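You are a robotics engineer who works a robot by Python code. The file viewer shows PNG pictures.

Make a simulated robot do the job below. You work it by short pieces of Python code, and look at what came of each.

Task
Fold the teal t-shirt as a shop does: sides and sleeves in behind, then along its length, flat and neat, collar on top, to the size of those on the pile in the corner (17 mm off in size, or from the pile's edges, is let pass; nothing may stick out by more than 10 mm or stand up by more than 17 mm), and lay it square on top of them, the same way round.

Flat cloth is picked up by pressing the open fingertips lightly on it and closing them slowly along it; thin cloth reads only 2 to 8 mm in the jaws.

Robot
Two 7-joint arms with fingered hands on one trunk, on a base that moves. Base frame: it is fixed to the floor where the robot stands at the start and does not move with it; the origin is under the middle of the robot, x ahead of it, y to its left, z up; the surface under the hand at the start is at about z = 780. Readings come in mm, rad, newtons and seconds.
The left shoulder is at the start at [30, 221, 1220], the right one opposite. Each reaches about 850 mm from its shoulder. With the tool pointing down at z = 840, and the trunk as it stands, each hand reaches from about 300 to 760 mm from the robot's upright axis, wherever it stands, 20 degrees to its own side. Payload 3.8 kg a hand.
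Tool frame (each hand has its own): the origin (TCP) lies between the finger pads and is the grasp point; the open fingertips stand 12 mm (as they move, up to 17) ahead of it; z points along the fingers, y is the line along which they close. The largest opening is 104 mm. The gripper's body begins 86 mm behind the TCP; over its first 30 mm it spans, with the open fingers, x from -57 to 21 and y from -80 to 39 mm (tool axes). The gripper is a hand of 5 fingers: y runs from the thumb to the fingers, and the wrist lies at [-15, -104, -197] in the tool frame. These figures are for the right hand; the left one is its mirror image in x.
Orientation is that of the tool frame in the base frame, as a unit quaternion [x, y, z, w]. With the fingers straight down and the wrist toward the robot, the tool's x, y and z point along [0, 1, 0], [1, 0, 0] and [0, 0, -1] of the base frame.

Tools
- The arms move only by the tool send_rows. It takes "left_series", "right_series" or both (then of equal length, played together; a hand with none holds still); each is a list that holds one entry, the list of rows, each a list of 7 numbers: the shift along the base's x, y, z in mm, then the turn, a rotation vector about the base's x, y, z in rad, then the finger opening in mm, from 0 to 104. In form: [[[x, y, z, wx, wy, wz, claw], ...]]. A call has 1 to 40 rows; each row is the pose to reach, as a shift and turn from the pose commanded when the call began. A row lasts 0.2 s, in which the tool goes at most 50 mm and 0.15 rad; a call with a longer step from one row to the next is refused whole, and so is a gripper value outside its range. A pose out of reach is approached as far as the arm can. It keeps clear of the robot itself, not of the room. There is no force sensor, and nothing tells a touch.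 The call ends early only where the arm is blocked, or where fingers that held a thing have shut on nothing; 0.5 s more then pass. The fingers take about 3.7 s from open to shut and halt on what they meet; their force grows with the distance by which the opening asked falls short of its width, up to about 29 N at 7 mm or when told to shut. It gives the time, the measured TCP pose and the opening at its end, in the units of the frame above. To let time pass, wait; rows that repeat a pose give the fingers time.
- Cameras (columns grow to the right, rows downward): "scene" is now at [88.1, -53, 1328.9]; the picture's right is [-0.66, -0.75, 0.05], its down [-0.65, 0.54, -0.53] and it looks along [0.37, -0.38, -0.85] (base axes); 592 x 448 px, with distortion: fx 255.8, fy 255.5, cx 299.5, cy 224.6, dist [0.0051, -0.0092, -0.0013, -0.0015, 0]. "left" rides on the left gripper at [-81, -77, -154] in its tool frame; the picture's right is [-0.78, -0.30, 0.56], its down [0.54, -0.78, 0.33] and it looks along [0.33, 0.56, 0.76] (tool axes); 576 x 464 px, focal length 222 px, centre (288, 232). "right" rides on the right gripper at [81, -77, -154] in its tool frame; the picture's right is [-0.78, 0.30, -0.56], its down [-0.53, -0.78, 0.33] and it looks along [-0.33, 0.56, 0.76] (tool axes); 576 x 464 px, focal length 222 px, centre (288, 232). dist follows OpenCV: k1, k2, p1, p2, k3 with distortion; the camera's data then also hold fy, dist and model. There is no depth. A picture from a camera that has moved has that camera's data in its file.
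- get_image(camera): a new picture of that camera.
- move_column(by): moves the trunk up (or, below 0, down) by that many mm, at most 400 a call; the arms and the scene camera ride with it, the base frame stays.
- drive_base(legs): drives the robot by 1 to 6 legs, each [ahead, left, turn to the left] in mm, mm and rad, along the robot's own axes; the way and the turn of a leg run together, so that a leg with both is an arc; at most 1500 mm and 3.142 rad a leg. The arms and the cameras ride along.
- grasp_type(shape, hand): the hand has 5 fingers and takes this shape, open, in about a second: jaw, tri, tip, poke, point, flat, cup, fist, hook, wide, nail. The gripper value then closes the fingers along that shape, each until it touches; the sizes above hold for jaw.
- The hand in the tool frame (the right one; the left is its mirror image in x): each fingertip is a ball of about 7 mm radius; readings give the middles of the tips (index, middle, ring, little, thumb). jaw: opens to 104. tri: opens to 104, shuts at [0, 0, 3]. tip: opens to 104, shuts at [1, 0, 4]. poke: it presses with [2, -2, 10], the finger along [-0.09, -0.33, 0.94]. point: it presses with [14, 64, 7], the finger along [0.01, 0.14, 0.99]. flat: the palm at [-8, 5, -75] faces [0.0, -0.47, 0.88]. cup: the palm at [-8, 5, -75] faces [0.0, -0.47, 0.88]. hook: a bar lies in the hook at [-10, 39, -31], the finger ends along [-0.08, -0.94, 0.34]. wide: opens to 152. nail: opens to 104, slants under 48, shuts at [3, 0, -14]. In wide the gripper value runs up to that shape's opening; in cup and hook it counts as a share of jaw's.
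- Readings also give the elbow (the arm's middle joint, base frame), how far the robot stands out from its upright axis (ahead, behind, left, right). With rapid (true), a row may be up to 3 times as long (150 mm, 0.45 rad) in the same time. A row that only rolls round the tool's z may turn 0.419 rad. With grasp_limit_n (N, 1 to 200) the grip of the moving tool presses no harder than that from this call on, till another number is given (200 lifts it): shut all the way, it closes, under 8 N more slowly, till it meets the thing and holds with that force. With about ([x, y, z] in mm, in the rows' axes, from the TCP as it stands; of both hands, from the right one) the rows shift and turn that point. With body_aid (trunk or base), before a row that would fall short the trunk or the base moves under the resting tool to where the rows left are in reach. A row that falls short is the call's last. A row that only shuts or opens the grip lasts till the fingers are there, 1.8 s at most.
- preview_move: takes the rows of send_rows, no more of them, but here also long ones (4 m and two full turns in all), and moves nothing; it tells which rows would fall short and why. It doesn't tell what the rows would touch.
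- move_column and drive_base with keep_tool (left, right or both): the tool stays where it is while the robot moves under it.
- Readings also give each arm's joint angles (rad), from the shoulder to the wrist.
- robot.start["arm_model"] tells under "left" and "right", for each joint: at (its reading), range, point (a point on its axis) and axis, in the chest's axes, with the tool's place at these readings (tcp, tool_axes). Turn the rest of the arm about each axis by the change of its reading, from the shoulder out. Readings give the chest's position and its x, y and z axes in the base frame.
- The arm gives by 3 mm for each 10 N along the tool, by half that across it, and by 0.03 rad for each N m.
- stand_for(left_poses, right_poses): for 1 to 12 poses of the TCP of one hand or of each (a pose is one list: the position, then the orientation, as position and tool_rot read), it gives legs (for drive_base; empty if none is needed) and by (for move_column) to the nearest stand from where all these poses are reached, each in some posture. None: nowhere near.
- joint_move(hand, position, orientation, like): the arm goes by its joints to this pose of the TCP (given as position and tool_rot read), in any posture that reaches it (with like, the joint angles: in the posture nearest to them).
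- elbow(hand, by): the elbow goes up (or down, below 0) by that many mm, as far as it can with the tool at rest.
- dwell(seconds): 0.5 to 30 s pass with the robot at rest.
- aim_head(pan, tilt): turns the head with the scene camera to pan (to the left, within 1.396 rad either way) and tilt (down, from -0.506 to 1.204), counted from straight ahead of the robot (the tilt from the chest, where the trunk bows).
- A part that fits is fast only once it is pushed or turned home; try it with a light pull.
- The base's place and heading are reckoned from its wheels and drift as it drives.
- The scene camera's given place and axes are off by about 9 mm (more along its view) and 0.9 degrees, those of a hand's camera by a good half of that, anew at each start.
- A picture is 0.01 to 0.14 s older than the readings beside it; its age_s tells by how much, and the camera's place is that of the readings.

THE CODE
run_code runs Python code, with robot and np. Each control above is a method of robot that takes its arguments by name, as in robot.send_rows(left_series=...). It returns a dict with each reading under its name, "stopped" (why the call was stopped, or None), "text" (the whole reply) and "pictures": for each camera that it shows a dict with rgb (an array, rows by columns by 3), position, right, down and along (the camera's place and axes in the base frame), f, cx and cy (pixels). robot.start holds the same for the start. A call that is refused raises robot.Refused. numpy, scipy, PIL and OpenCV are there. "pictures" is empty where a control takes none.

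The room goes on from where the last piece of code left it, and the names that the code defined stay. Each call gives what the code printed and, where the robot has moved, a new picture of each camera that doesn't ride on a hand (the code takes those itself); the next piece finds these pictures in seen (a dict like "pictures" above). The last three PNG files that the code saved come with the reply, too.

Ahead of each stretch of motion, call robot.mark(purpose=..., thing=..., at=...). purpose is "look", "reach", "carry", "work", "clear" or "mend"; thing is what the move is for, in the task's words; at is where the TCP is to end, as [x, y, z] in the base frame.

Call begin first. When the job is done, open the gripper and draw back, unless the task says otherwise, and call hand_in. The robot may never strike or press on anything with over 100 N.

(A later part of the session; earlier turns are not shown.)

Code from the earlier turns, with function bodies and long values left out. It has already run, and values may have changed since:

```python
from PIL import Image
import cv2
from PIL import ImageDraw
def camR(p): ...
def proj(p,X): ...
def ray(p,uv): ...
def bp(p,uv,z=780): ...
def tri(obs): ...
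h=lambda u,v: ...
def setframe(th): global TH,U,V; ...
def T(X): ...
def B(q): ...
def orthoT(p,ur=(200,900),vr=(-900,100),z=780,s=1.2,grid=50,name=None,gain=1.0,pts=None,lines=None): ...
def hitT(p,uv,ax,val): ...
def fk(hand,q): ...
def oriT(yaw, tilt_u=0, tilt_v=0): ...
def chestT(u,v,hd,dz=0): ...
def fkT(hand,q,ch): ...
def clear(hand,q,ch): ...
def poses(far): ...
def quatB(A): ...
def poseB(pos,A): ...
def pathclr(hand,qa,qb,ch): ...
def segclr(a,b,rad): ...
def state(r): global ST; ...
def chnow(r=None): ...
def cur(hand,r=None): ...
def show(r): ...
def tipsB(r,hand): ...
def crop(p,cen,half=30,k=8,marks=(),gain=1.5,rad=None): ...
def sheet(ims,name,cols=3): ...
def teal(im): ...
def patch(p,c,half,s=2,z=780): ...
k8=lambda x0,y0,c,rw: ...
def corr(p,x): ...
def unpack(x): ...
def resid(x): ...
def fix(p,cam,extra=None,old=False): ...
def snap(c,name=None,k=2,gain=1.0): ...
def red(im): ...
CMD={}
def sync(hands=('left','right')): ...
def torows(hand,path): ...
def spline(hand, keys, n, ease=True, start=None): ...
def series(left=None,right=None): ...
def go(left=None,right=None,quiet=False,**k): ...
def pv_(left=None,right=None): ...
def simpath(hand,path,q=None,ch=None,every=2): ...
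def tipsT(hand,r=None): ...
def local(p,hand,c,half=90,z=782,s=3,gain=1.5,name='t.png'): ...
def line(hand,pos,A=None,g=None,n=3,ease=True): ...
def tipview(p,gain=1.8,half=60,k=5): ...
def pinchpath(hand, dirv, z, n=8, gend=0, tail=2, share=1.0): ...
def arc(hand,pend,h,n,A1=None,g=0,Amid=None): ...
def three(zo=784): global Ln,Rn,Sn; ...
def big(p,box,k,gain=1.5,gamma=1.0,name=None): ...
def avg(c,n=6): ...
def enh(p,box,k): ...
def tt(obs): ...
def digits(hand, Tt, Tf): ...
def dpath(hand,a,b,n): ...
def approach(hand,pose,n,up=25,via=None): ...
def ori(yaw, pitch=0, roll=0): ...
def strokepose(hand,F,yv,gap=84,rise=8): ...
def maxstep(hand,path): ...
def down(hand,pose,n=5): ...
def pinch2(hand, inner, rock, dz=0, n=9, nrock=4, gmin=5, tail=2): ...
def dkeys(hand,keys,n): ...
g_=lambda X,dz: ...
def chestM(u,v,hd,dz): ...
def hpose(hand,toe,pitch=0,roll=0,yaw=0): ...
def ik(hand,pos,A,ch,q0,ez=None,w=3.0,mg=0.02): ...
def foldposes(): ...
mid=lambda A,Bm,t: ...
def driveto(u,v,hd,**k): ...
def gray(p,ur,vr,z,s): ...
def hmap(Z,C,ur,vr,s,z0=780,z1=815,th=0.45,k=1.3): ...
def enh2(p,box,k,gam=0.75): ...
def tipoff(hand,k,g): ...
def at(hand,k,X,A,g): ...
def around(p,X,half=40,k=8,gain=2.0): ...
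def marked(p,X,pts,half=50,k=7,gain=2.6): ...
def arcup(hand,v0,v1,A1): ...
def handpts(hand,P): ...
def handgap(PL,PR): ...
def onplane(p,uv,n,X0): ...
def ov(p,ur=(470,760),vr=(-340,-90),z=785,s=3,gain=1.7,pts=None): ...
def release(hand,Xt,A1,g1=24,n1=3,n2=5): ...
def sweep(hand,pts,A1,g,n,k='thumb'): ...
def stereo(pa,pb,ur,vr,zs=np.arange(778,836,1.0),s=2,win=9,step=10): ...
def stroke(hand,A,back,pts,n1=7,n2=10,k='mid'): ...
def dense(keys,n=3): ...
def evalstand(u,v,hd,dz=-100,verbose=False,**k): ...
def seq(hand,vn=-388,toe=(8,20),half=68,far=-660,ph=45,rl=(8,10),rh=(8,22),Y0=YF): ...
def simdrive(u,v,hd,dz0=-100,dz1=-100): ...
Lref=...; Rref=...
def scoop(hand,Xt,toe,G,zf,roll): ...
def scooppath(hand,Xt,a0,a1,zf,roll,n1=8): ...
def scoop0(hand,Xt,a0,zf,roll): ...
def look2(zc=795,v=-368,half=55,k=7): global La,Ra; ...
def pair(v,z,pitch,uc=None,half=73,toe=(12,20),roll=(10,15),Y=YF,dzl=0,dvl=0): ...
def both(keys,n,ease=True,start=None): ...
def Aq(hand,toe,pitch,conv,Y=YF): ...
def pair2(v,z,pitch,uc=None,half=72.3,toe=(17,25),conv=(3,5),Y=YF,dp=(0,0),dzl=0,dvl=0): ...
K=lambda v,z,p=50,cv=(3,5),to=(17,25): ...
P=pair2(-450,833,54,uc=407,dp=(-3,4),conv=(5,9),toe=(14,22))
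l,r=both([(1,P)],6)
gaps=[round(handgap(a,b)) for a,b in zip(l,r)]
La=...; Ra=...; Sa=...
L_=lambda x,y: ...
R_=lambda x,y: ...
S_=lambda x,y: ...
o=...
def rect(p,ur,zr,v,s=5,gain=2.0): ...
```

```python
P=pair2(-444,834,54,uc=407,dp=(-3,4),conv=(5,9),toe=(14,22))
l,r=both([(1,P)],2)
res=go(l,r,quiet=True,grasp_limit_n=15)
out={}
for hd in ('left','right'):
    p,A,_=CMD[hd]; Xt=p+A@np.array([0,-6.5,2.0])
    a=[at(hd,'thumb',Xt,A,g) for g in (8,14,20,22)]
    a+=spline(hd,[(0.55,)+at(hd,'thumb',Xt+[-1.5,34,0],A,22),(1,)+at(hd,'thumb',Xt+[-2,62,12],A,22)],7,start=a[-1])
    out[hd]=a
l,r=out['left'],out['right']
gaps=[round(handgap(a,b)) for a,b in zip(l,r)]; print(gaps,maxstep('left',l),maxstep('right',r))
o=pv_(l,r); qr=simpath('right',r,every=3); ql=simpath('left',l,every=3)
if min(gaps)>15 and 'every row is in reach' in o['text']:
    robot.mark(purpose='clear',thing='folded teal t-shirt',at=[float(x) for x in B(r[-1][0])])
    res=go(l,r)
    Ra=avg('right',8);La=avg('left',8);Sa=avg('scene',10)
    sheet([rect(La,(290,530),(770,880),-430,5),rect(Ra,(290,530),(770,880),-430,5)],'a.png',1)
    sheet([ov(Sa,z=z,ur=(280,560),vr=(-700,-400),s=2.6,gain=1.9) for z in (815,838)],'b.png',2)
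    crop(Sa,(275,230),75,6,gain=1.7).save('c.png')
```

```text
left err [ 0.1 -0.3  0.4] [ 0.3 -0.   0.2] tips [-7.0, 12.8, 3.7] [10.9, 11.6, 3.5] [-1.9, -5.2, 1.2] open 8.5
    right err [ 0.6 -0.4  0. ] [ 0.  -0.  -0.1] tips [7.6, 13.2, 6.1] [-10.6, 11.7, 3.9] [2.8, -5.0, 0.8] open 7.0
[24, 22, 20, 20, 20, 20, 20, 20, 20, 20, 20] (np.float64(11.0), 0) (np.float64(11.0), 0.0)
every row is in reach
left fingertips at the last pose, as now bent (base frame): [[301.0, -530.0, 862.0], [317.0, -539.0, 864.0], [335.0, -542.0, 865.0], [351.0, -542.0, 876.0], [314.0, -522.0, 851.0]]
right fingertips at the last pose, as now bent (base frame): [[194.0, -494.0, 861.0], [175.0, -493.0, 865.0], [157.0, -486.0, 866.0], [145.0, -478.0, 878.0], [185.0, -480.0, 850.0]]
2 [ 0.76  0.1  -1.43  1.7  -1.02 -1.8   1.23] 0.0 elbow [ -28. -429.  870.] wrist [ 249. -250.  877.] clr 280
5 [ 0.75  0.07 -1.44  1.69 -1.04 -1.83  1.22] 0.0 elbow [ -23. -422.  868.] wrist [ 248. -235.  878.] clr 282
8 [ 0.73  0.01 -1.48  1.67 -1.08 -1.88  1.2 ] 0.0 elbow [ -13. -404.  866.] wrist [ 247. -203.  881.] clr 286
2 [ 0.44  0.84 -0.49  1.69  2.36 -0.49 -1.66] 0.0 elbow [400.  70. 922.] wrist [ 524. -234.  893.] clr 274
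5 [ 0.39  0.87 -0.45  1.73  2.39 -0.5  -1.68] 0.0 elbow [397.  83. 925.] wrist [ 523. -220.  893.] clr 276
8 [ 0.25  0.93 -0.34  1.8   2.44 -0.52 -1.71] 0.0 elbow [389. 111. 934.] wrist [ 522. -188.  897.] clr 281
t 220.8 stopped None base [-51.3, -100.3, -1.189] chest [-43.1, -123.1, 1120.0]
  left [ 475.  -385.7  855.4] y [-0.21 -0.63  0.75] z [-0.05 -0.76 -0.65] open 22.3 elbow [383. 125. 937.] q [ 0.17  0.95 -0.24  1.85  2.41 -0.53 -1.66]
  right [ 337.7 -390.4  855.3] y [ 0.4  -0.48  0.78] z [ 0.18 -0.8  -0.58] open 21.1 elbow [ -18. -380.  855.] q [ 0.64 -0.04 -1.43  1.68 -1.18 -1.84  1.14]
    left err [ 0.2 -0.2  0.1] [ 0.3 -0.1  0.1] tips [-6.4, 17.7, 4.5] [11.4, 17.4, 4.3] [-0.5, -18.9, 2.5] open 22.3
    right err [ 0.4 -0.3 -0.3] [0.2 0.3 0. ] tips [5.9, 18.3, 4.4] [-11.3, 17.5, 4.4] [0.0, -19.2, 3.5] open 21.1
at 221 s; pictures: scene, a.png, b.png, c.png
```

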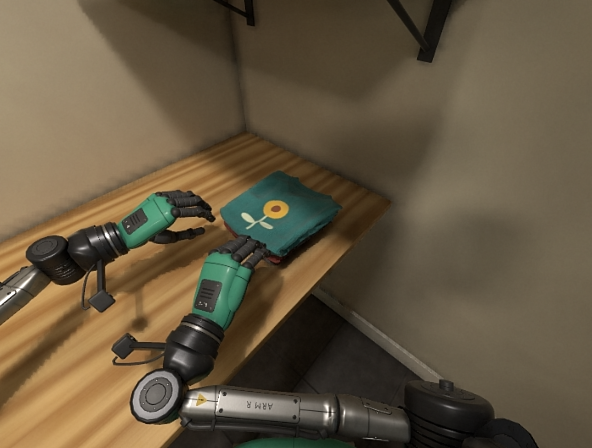

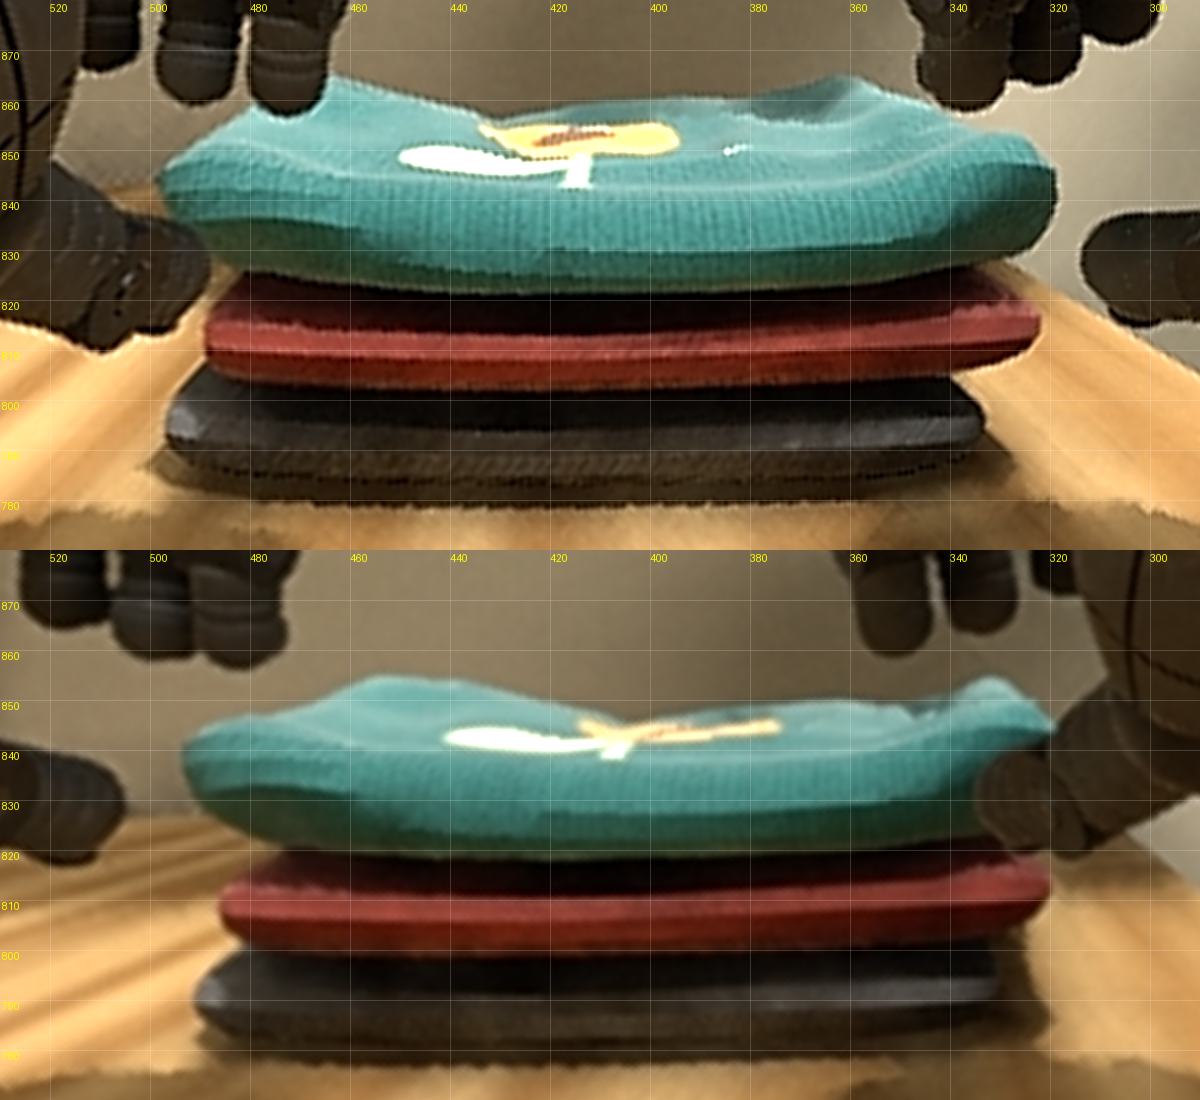

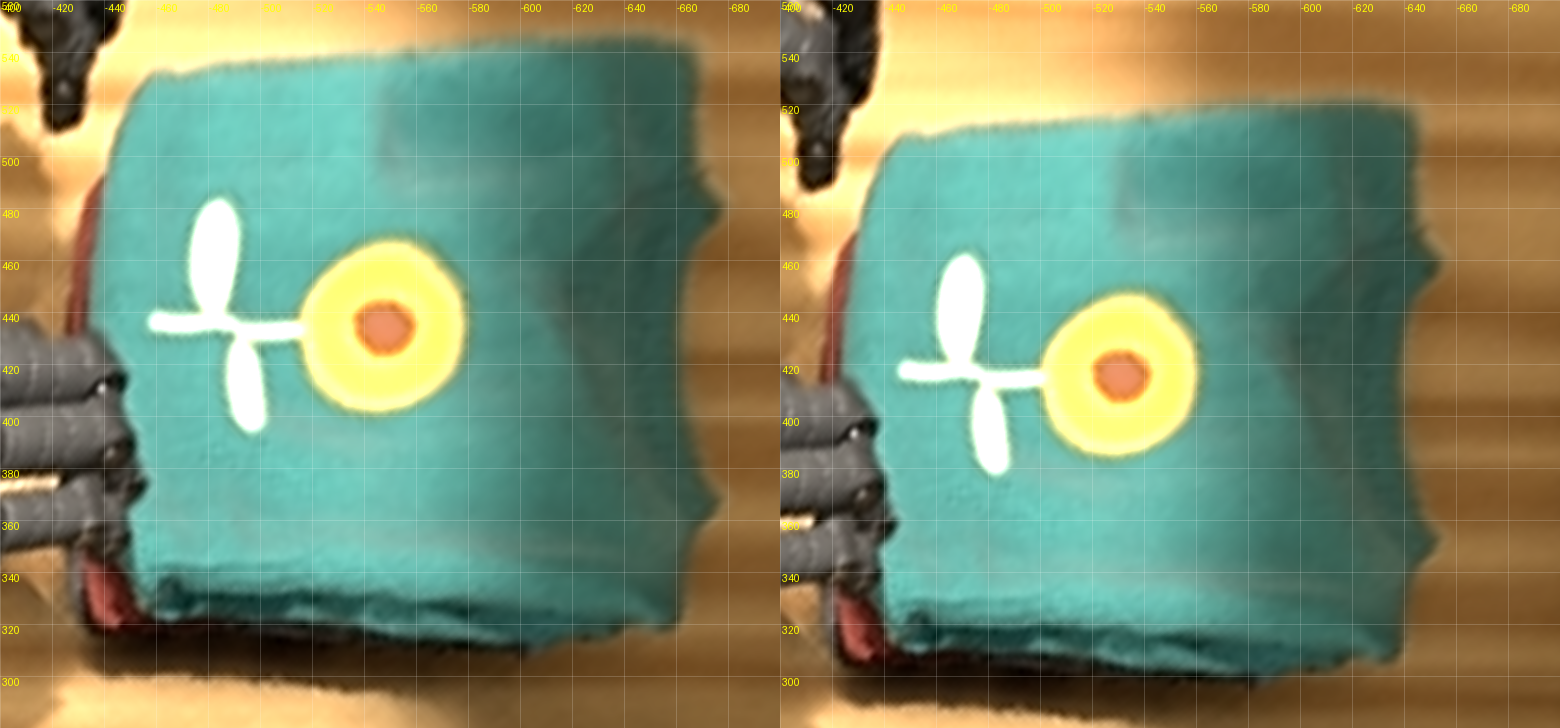

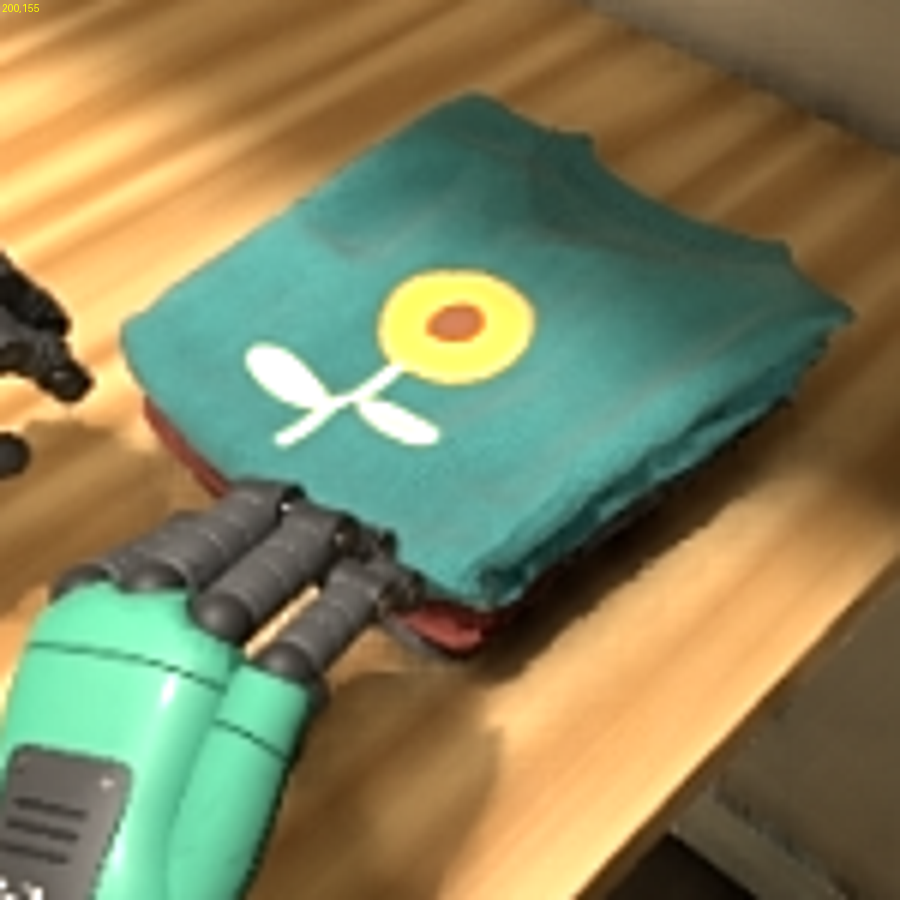

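```python
AHL=hpose('left',0,12,6,-80); AHR=hpose('right',0,12,8,-52)
PL=at('left','mid',(490,-555,900),AHL,0); PR=at('right','mid',(335,-585,900),AHR,0)
l=spline('left',[(0.3,(478,-415,895),mid(CMD['left'][1],AHL,.35),12),(1,)+PL],12)
r=spline('right',[(0.3,(336,-425,895),mid(CMD['right'][1],AHR,.35),12),(1,)+PR],12)
gaps=[round(handgap(a,b)) for a,b in zip(l,r)]; print(gaps,maxstep('left',l),maxstep('right',r))
o=pv_(l,r); qr=simpath('right',r,every=3); ql=simpath('left',l,every=3)
for hd,P in (('left',PL),('right',PR)): print(hd,'cam',(P[0]+P[1]@np.array([81*(1 if hd=='right' else -1),-77,-154])).round())
```

```text
[20, 20, 21, 22, 24, 26, 29, 31, 34, 37, 40, 42] (np.float64(19.4), 0.084) (np.float64(22.3), 0.093)
every row is in reach
left fingertips at the last pose, as now bent (base frame): [[260.0, -698.0, 903.0], [277.0, -701.0, 902.0], [294.0, -705.0, 904.0], [310.0, -706.0, 914.0], [272.0, -663.0, 896.0]]
right fingertips at the last pose, as now bent (base frame): [[126.0, -672.0, 903.0], [110.0, -678.0, 901.0], [94.0, -684.0, 903.0], [78.0, -688.0, 913.0], [109.0, -639.0, 895.0]]
2 [ 0.65  0.02 -1.28  1.9  -0.98 -1.79  1.02] 0.0 elbow [ -26. -396.  856.] wrist [ 235. -226.  961.] clr 229
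5 [ 0.63  0.09 -1.03  2.05 -0.66 -1.69  0.92] 0.0 elbow [ -43. -414.  856.] wrist [ 223. -304. 1016.] clr 187
8 [ 0.65  0.15 -0.73  2.06 -0.26 -1.6   0.79] 0.0 elbow [ -53. -435.  863.] wrist [ 215. -407. 1052.] clr 118
11 [ 0.7   0.17 -0.52  1.96  0.02 -1.55  0.67] 0.0 elbow [ -51. -455.  874.] wrist [ 211. -492. 1070.] clr 99
2 [ 0.5   1.19 -0.58  1.96  2.22 -0.3  -1.17] 0.0 elbow [ 431.  119. 1004.] wrist [ 511. -198.  969.] clr 228
5 [ 0.91  1.11 -0.86  1.92  1.4  -0.45 -0.17] 0.0 elbow [ 455.   71. 1013.] wrist [ 502. -255. 1017.] clr 195
8 [ 1.11  0.84 -0.93  1.73  1.17 -0.77  0.1 ] 0.0 elbow [ 464.  -10. 1001.] wrist [ 497. -334. 1051.] clr 143
11 [ 1.26  0.63 -0.99  1.49  1.12 -0.94  0.17] 0.0 elbow [ 458.  -80. 1010.] wrist [ 497. -401. 1071.] clr 100
left cam [ 404. -452. 1045.]
right cam [ 311. -455. 1047.]
at 221 s; pictures: scene
```

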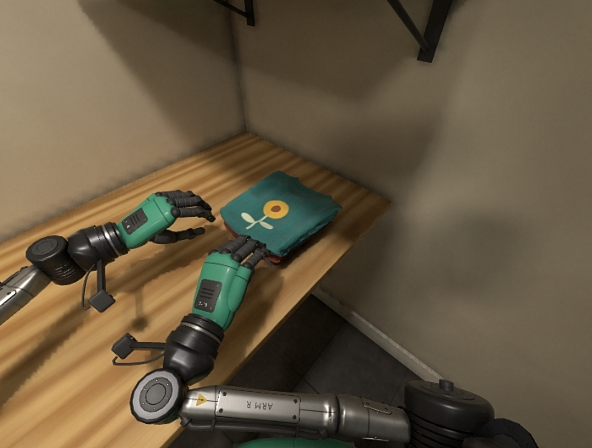

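```python
Llow,Rlow,Slow=La,Ra,Sa
AHL=hpose('left',0,14,8,-112); PL=at('left','mid',(490,-555,900),AHL,0)
l=spline('left',[(0.3,(478,-415,895),mid(CMD['left'][1],AHL,.35),12),(1,)+PL],12)
gaps=[round(handgap(a,b)) for a,b in zip(l,r)]; print(gaps,maxstep('left',l),maxstep('right',r))
o=pv_(l,r); ql=simpath('left',l,every=3)
if min(gaps)>=19 and 'every row is in reach' in o['text']:
    robot.mark(purpose='reach',thing='raised edges of the folded teal t-shirt, to pat them flat',at=[float(x) for x in B(PL[0])])
    res=go(l,r)
    Ra=avg('right',8);La=avg('left',8);Sa=avg('scene',6)
    sheet([ov(p,z=838,ur=(280,560),vr=(-700,-400),s=2.7,gain=1.9) for p in (La,Ra)],'a.png',2)
    sheet([crop(La,(320,290),125,3,gain=1.9),crop(Ra,(255,290),125,3,gain=1.9)],'b.png',2)
    for p in (La,Ra): print(T(np.array(p['position'])).round())
```

```text
[25, 32, 41, 52, 61, 71, 81, 91, 101, 109, 116, 121] (np.float64(19.4), 0.077) (np.float64(22.3), 0.093)
every row is in reach
left fingertips at the last pose, as now bent (base frame): [[257.0, -691.0, 904.0], [269.0, -703.0, 902.0], [282.0, -715.0, 904.0], [295.0, -725.0, 913.0], [286.0, -668.0, 895.0]]
right fingertips at the last pose, as now bent (base frame): [[126.0, -672.0, 903.0], [110.0, -678.0, 901.0], [94.0, -684.0, 903.0], [78.0, -688.0, 913.0], [109.0, -639.0, 895.0]]
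2 [ 0.5   1.1  -0.49  1.86  2.25 -0.53 -1.28] 0.0 elbow [428. 106. 983.] wrist [ 536. -204.  970.] clr 228
5 [ 0.9   0.98 -0.75  1.7   1.95 -0.75 -0.89] 0.0 elbow [454.  44. 993.] wrist [ 555. -269. 1017.] clr 194
8 [ 1.19  0.73 -0.9   1.38  1.82 -0.99 -0.77] 0.0 elbow [ 463.  -47. 1005.] wrist [ 573. -355. 1048.] clr 136
11 [ 1.38  0.48 -0.97  1.    1.78 -1.16 -0.81] 0.0 elbow [ 449. -128. 1030.] wrist [ 586. -425. 1065.] clr 104
t 223.7 stopped None base [-51.4, -100.3, -1.189] chest [-43.6, -123.0, 1120.5]
  left [ 490.3 -546.7  902.4] y [-0.36 -0.9   0.24] z [-0.22 -0.17 -0.96] open 0.0 elbow [ 450. -126. 1034.] q [ 1.39  0.49 -1.01  1.    1.81 -1.14 -0.81]
  right [ 332.1 -578.5  902.4] y [ 0.6  -0.77  0.21] z [ 0.24 -0.08 -0.97] open 0.0 elbow [ -58. -468.  881.] q [ 0.73  0.22 -0.56  1.96  0.06 -1.54  0.72]
    left err [-0.8  0.2  0. ] [ 0.1 -0.1  0. ] tips [-6.9, 6.0, 3.8] [10.4, 4.7, 2.7] [-0.1, -3.0, 2.3] open 0.0
    right err [ 0.4 -0.9 -0.2] [-0.1 -0.2  0.1] tips [6.4, 2.4, 4.7] [-10.6, 4.6, 3.8] [-1.1, -6.1, 2.3] open 0.0
[ 478. -421. 1039.]
[ 310. -455. 1044.]
at 224 s; pictures: scene, a.png, b.png
```

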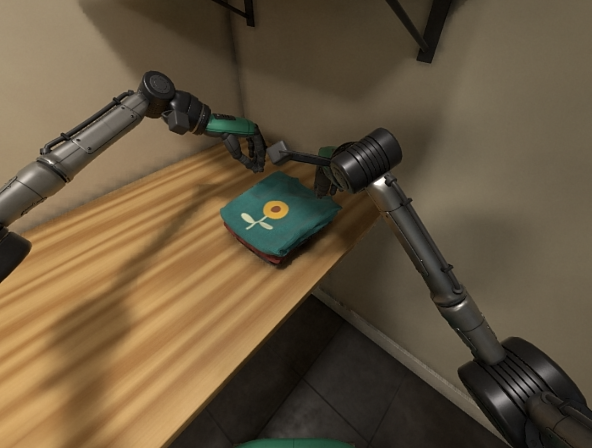

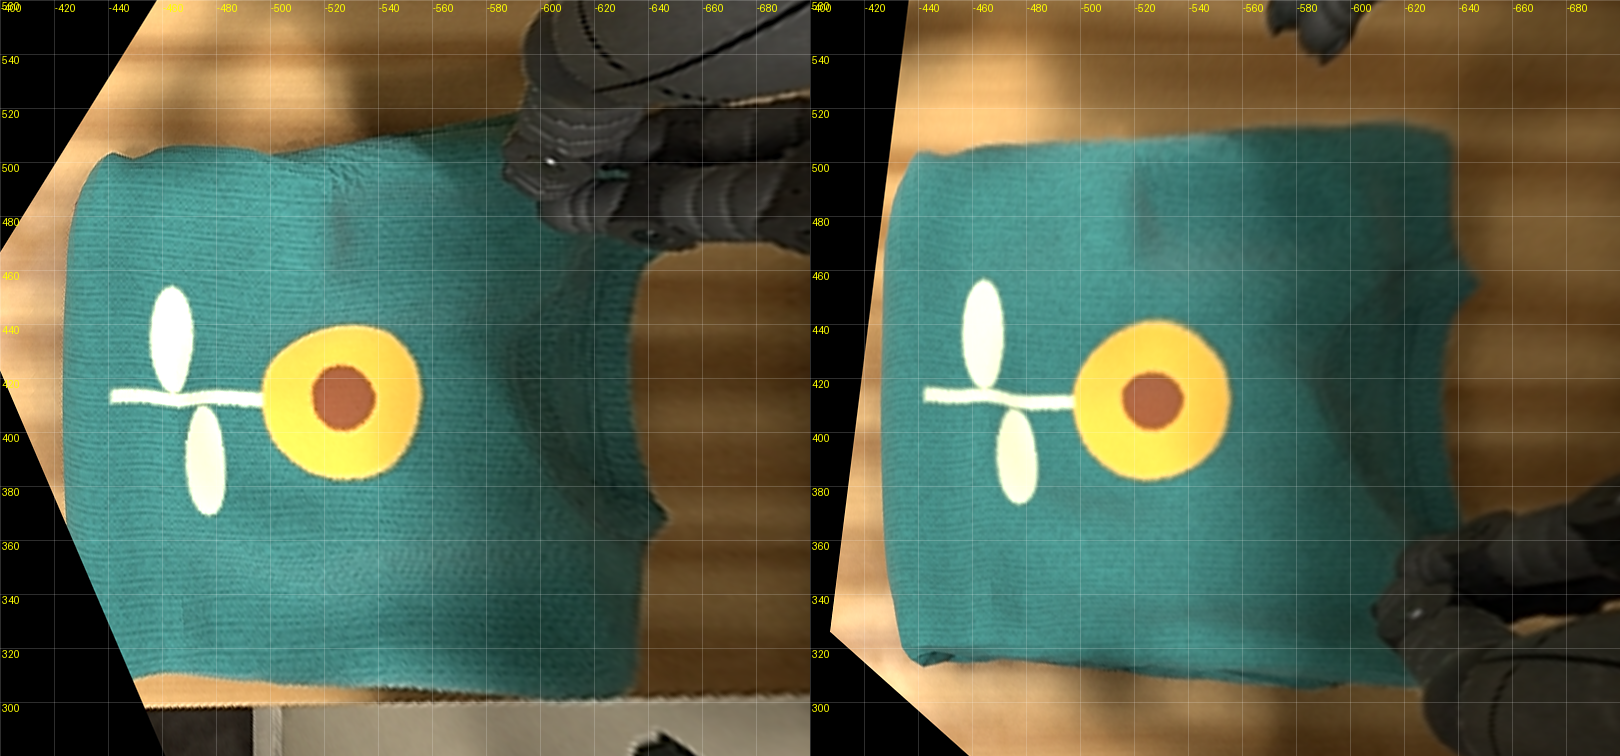

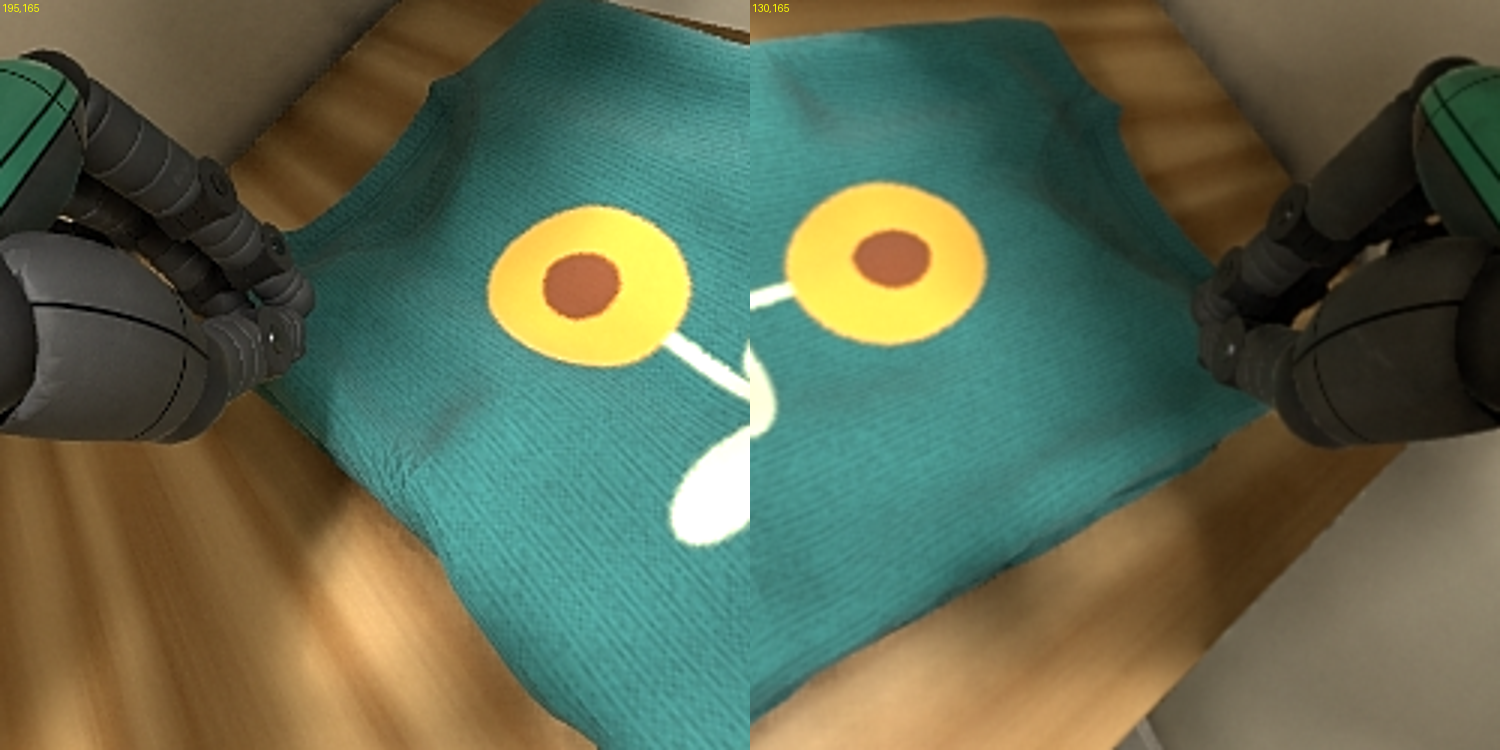

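```python
def rectu(p,vr,zr,u,s=5,gain=2.0):
    H=int((zr[1]-zr[0])*s);W=int((vr[1]-vr[0])*s); vs=vr[1]-np.arange(W)/s; zs=zr[1]-np.arange(H)/s
    X=B(np.stack([np.full((H,W),u),np.repeat(vs[None],H,0),np.repeat(zs[:,None],W,1)],-1)); uv=proj(p,X).astype(np.float32)
    I=Image.fromarray(np.clip(cv2.remap(p['rgb'],uv[...,0],uv[...,1],cv2.INTER_CUBIC)*gain,0,255).astype(np.uint8)); d=ImageDraw.Draw(I,'RGBA')
    for v in range(int(vr[0]//20*20+20),int(vr[1]),20): d.line([((vr[1]-v)*s,0),((vr[1]-v)*s,H)],fill=(255,255,255,35)); d.text(((vr[1]-v)*s,2),str(v),fill='yellow')
    for z in range(int(zr[0]//10*10+10),int(zr[1]),10): d.line([(0,(zr[1]-z)*s),(W,(zr[1]-z)*s)],fill=(255,255,255,35)); d.text((2,(zr[1]-z)*s),str(z),fill='yellow')
    return I
Sa=avg('scene',24); Ra=avg('right',16); La=avg('left',16)
sheet([rectu(Sa,(-680,-410),(760,900),310,5,2.6)],'a.png',1)
Z,C=stereo(La,Ra,(295,525),(-665,-425),zs=np.arange(815,870,1.0),win=11,step=12)
sheet([ov(p,z=811,ur=(280,560),vr=(-700,-400),s=2.7,gain=1.7) for p in (Lref,Rref)],'b.png',2)
for p in (Lref,Rref): print(T(np.array(p['position'])).round())
```

```text
      -430  -442  -454  -466  -478  -490  -502  -514  -526  -538  -550  -562  -574  -586  -598  -610  -622  -634  -646  -658
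 520     .     .     .     .     .     .     .     .     .     .     .     .     .    53     .     .     .     .     .     .
 508     .     .    58    58    59     .     .     .     .    60     .     .     .     .     .     .     .     .     .     .
 496     .     .    58    58     .     .     .     .     .     .     .     .     .     .     .     .     .     .     .     .
 484     .     .     .     .     .     .     .     .     .     .     .     .     .     .     .     .     .     .     .     .
 472     .     .     .     .    63     .     .     .     .     .     .     .     .     .     .     .     .     .     .     .
 460     .     .    59    61    63     .     .     .     .     .     .     .     .     .     .     .     .     .     .     .
 448     .     .    58    61    63     .     .    60    60    59     .     .     .     .     .     .     .     .     .     .
 436     .    59    55    56    56     .    58    59    60    58    56    54     .     .     .     .     .     .    82    82
 424     .    58    59    59    56    56    56    56    55    55    55    54     .     .     .     .     .     .    83    83
 412     .    58    58    59    56    56    57    57    57    58    59    58     .     .     .     .     .    78    77     .
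 400     .    58    58    58    57    56    57    58    58    59    59    58     .     .     .     .     .     .    89    51
 388     .     .     .    57    56    55    56    57    58    59    59     .     .     .     .     .     .    88    88    88
 376     .     .     .    64    62    60     .    57    58    59     .     .     .     .     .     .     .     .     .     .
 364     .     .     .    63    63     .     .     .     .     .     .     .     .     .     .     .     .     .     .     .
 352     .     .     .     .     .     .     .     .     .     .     .     .     .     .     .     .     .     .     .     .
 340     .     .     .     .     .     .     .     .     .     .     .     .     .     .     .     .     .     .     .     .
 328     .     .     .     .     .     .     .     .     .     .     .     .     .     .     .     .     .    88    88     .
 316     .     .     .     .     .     .     .     .     .     .    67    66    65     .     .     .     .     .    72    72
 304     .     .     .     .     .     .     .     .     .    68    67    66     .     .     .     .     .     .     .    72
[ 401. -277. 1019.]
[ 398. -406. 1027.]
at 224 s; pictures: a.png, b.png
```

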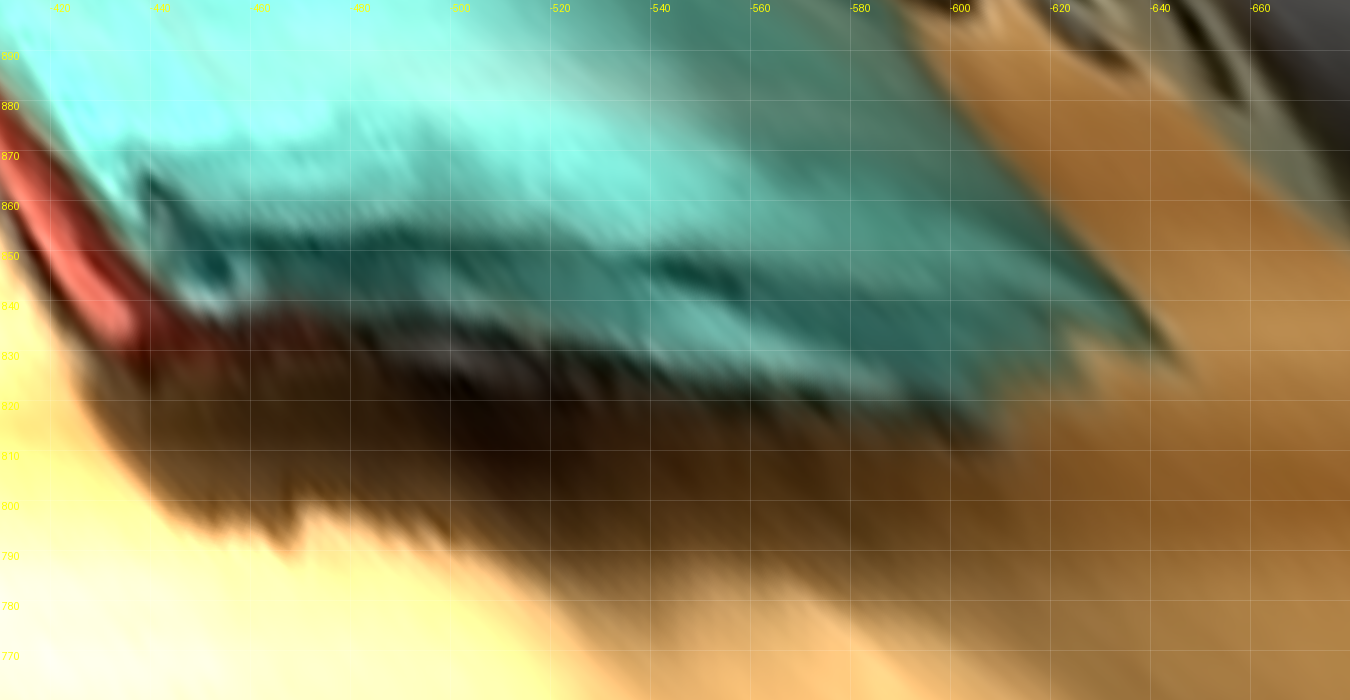

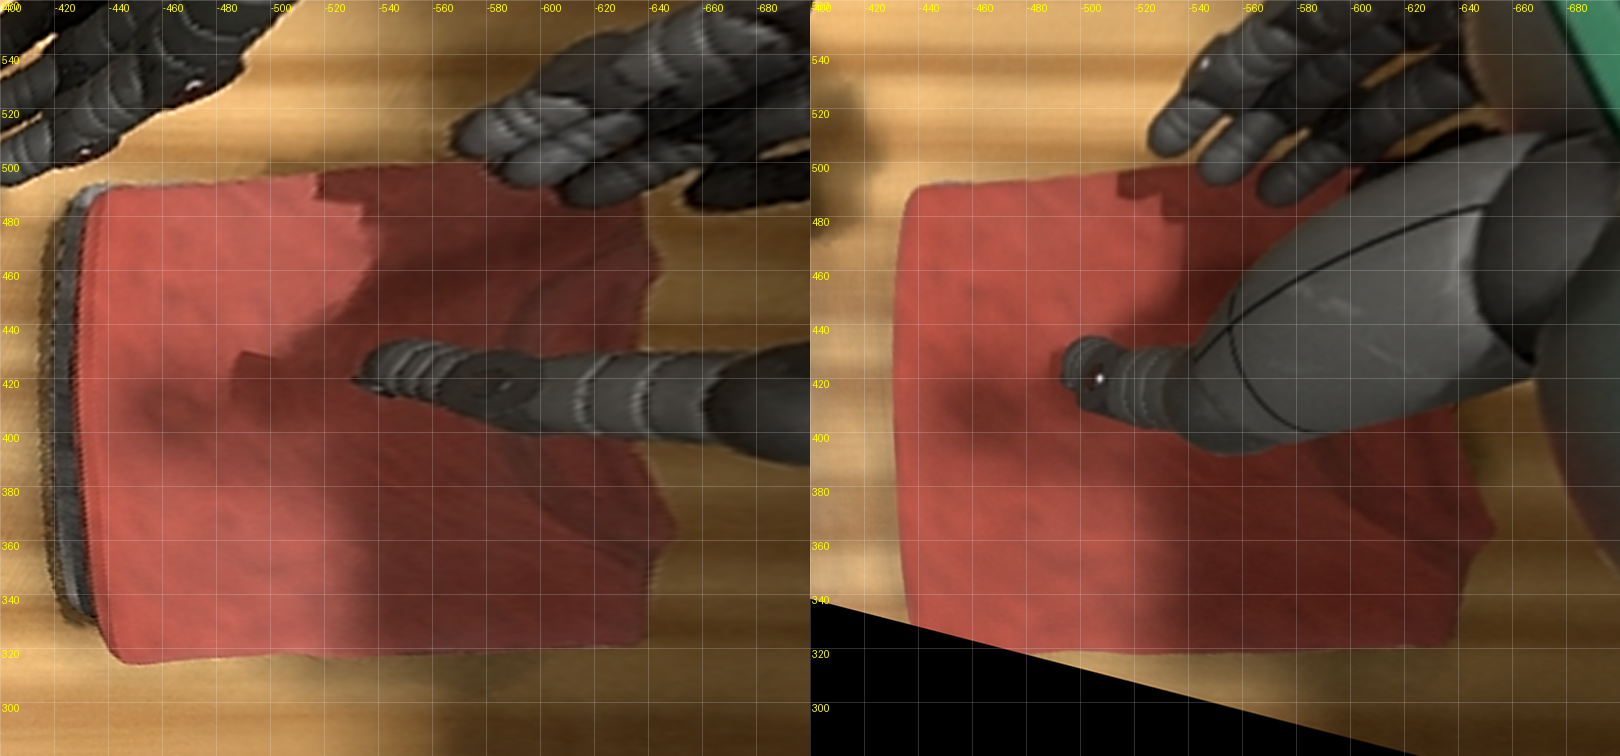

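```python
robot.mark(purpose='mend',thing='side folds of the teal t-shirt, rolled outward',at=[float(x) for x in B(np.array([230,-590,770.]))])
res=robot.grasp_type(shape='flat',hand='right'); state(res); show(res)
print(res['right_shape'],res['right_opening'],res['right_fingertips']); print(tipsT('right').round(1))
Ra=avg('right',3); La=avg('left',3)
sheet([Image.fromarray(np.clip(p['rgb']*1.7,0,255).astype(np.uint8)).resize((864,696),Image.BICUBIC) for p in (La,Ra)],'a.png',2)
```

```text
t 224.6 stopped None base [-51.3, -100.3, -1.189] chest [-43.3, -122.9, 1120.6]
  left [ 491.  -546.6  902.6] y [-0.36 -0.9   0.24] z [-0.21 -0.17 -0.96] open 0.0 elbow [ 450. -126. 1034.] q [ 1.39  0.49 -1.01  1.    1.81 -1.14 -0.81]
  right [ 332.4 -577.9  902.8] y [ 0.6  -0.77  0.21] z [ 0.24 -0.08 -0.97] open 0.0 elbow [ -58. -468.  881.] q [ 0.73  0.22 -0.56  1.96  0.06 -1.54  0.73]
flat 0.0 [[12.6, 91.7, -18.7], [-9.7, 100.2, -13.3], [-31.4, 90.8, -17.0], [-57.4, 69.0, -29.7], [42.9, 53.7, -45.4]]
[[ 392.7 -638.9  942.2]
 [ 382.1 -660.   935.8]
 [ 359.1 -666.3  934.4]
 [ 323.1 -664.9  938.4]
 [ 386.4 -588.3  964.1]]
at 225 s; pictures: scene, a.png
```

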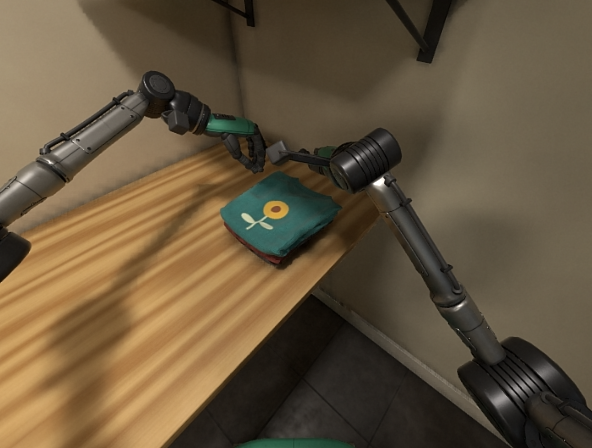

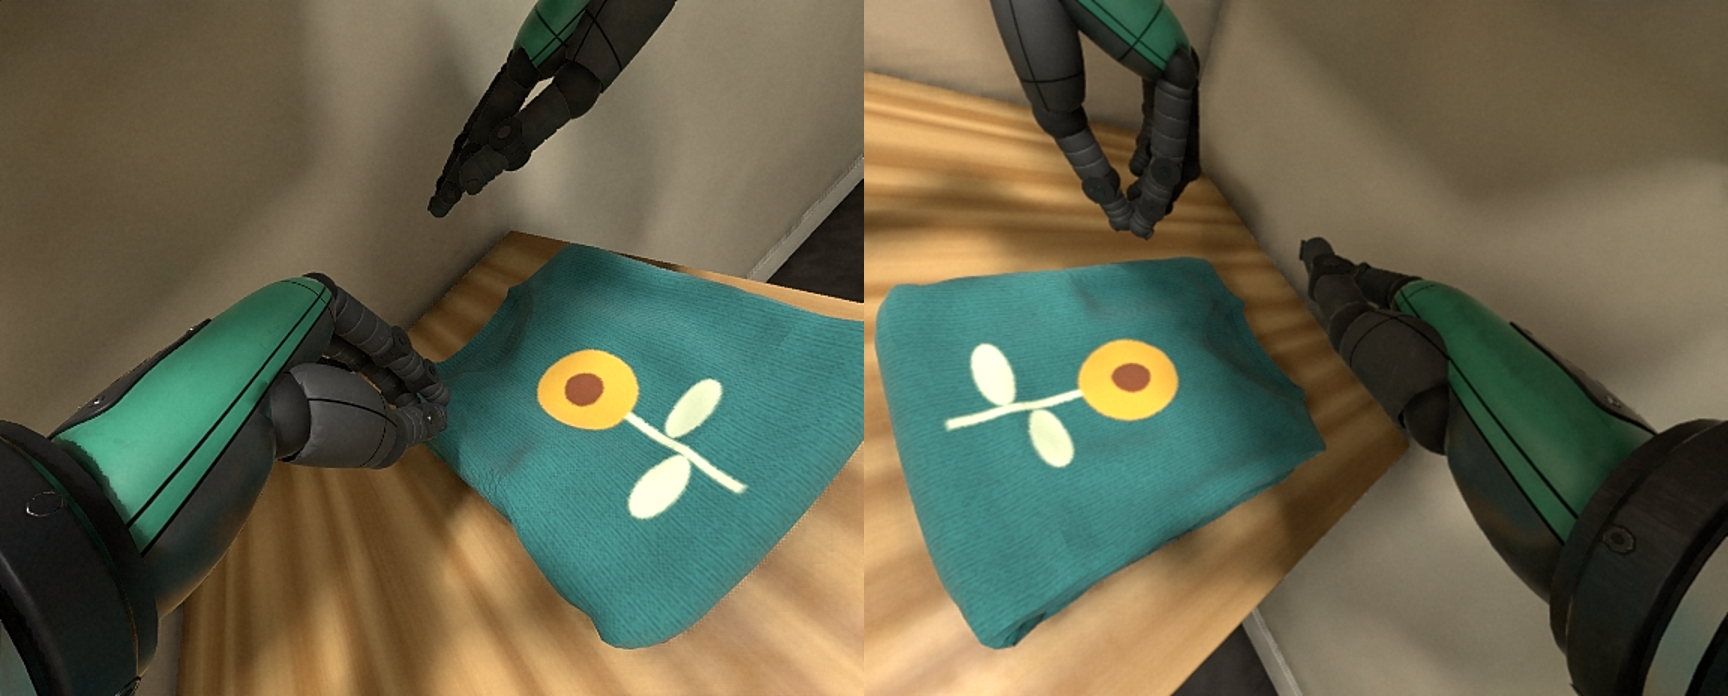

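```python
Rtop=avg('right',8); Ltop=avg('left',8)
FT=np.array([-9.7,100.2,-13.3])
def flat(X,yaw,pitch=28,roll=0,hand='right',g=0):
    A=hpose(hand,0,pitch,roll,yaw); ft=FT*[1 if hand=='right' else -1,1,1]
    return (np.array(X,float)-A@ft,A,g)
sync(('right',)); CMD['right']=(CMD['right'][0],CMD['right'][1],0)
r=spline('right',[(0.4,)+flat((325,-630,918),-28,20,4),(0.75,)+flat((278,-600,872),-4,26),(1,)+flat((270,-590,838),3,27)],12)
print(maxstep('right',r)); o=pv_(None,r); simpath('right',r,every=2)
print('cam',(r[-1][0]+r[-1][1]@np.array([81,-77,-154])).round())
```

```text
(np.float64(26.3), 0.121)
every row is in reach
right fingertips at the last pose, as now bent (base frame): [[48.0, -623.0, 838.0], [52.0, -647.0, 837.0], [36.0, -665.0, 837.0], [4.0, -682.0, 838.0], [14.0, -580.0, 847.0]]
1 [ 0.63  0.33 -0.51  2.07  0.17 -1.44  0.63] 0.0 elbow [-100. -471.  873.] wrist [ 171. -500. 1057.] clr 119
3 [ 0.48  0.5  -0.42  2.19  0.35 -1.25  0.48] 0.0 elbow [-164. -472.  872.] wrist [ 119. -516. 1035.] clr 161
5 [ 0.29  0.71 -0.3   2.23  0.63 -0.96  0.24] 0.0 elbow [-238. -471.  892.] wrist [  64. -542. 1002.] clr 208
7 [ 0.14  0.93 -0.24  2.14  1.08 -0.63 -0.21] 0.0 elbow [-293. -477.  933.] wrist [  19. -579.  957.] clr 194
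9 [ 0.11  0.95 -0.25  2.05  1.4  -0.58 -0.59] 0.0 elbow [-298. -475.  935.] wrist [   7. -599.  927.] clr 179
11 [ 0.12  0.91 -0.25  1.98  1.53 -0.61 -0.79] 0.0 elbow [-293. -471.  927.] wrist [   5. -609.  909.] clr 169
cam [  44. -511.  883.]
at 225 s; pictures: scene
```

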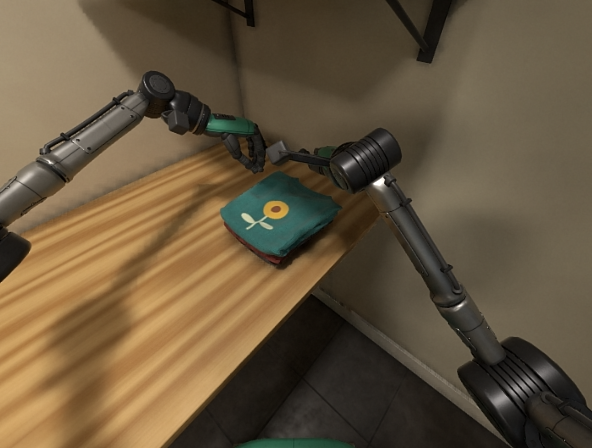

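```python
robot.mark(purpose='look',thing='free room for the right elbow',at=[float(x) for x in B(CMD['right'][0])])
res=robot.aim_head(pan=-1.05,tilt=0.62); state(res)
S1=snap('scene'); im=Image.fromarray(np.clip(S1['rgb']*1.5,0,255).astype(np.uint8)).resize((1184,896),Image.BICUBIC); d=ImageDraw.Draw(im)
for X,c in (((-293,-471,927),'red'),((-360,-520,927),'yellow'),((-293,-471,0),'cyan'),((-400,-560,0),'cyan'),((5,-609,909),'red')):
    w=proj(S1,B(np.array(X,float)))*2; d.ellipse([w[0]-5,w[1]-5,w[0]+5,w[1]+5],outline=c)
im.save('a.png')
```

```text
at 226 s; pictures: scene, a.png
```

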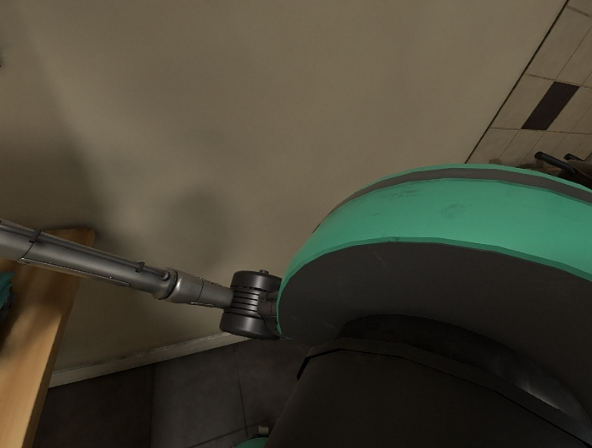

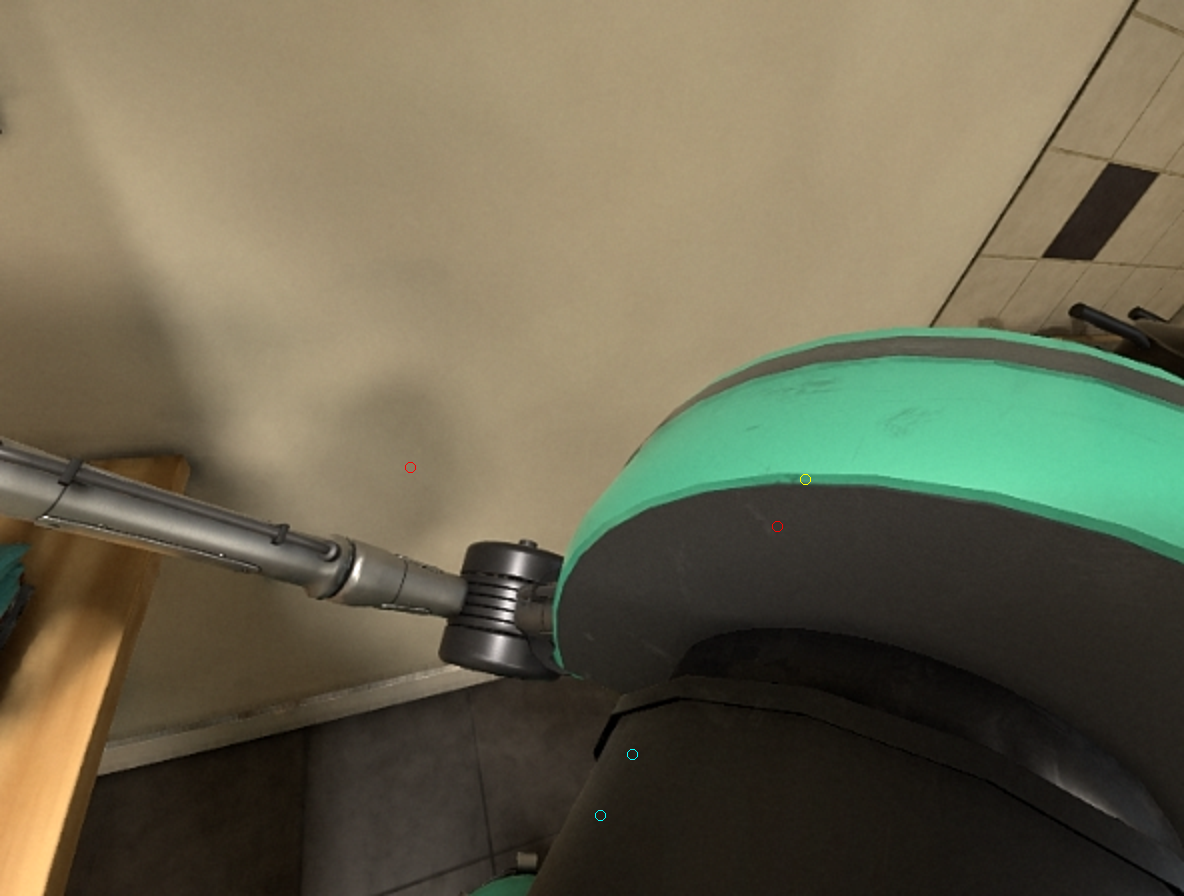

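```python
res=robot.aim_head(pan=0.0,tilt=0.62); state(res)
r=spline('right',[(0.4,)+flat((328,-630,918),-30,20,4),(0.75,)+flat((282,-600,872),-8,26),(1,)+flat((275,-590,838),-2,27)],12)
robot.mark(purpose='mend',thing='side folds of the teal t-shirt, rolled outward',at=[float(x) for x in B(r[-1][0])])
res=go(None,r); print(tipsT('right').round(1))
Ra=avg('right',12); La=avg('left',6); Sa=avg('scene',6)
print(T(np.array(Ra['position'])).round())
sheet([rectu(Ra,(-690,-400),(765,885),310,5,2.4),rectu(Sa,(-690,-400),(765,885),310,5,2.4)],'a.png',1)
```

```text
t 230.7 stopped None base [-51.3, -100.3, -1.189] chest [-43.4, -122.9, 1120.5]
  left [ 490.8 -546.9  902.3] y [-0.36 -0.9   0.24] z [-0.21 -0.17 -0.96] open 0.0 elbow [ 450. -126. 1034.] q [ 1.39  0.49 -1.01  1.    1.81 -1.14 -0.81]
  right [ 192.2 -578.   780. ] y [ 0.89 -0.03  0.45] z [ 0.45 -0.02 -0.89] open 0.0 elbow [-303. -493.  958.] q [ 0.18  1.05 -0.43  2.04  1.34 -0.4  -0.47]
    right err [ 0.  -0.6 -0.7] [-0.   0.2 -0.1] tips [11.6, 93.5, -21.1] [-9.7, 105.3, -19.2] [40.0, 56.7, -46.8] open 0.0
[[ 266.6 -569.2  840.9]
 [ 277.2 -590.9  844.5]
 [ 266.7 -614.   845.4]
 [ 240.4 -633.4  842.3]
 [ 223.2 -539.1  847.3]]
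[  58. -491.  880.]
at 231 s; pictures: scene, a.png
```

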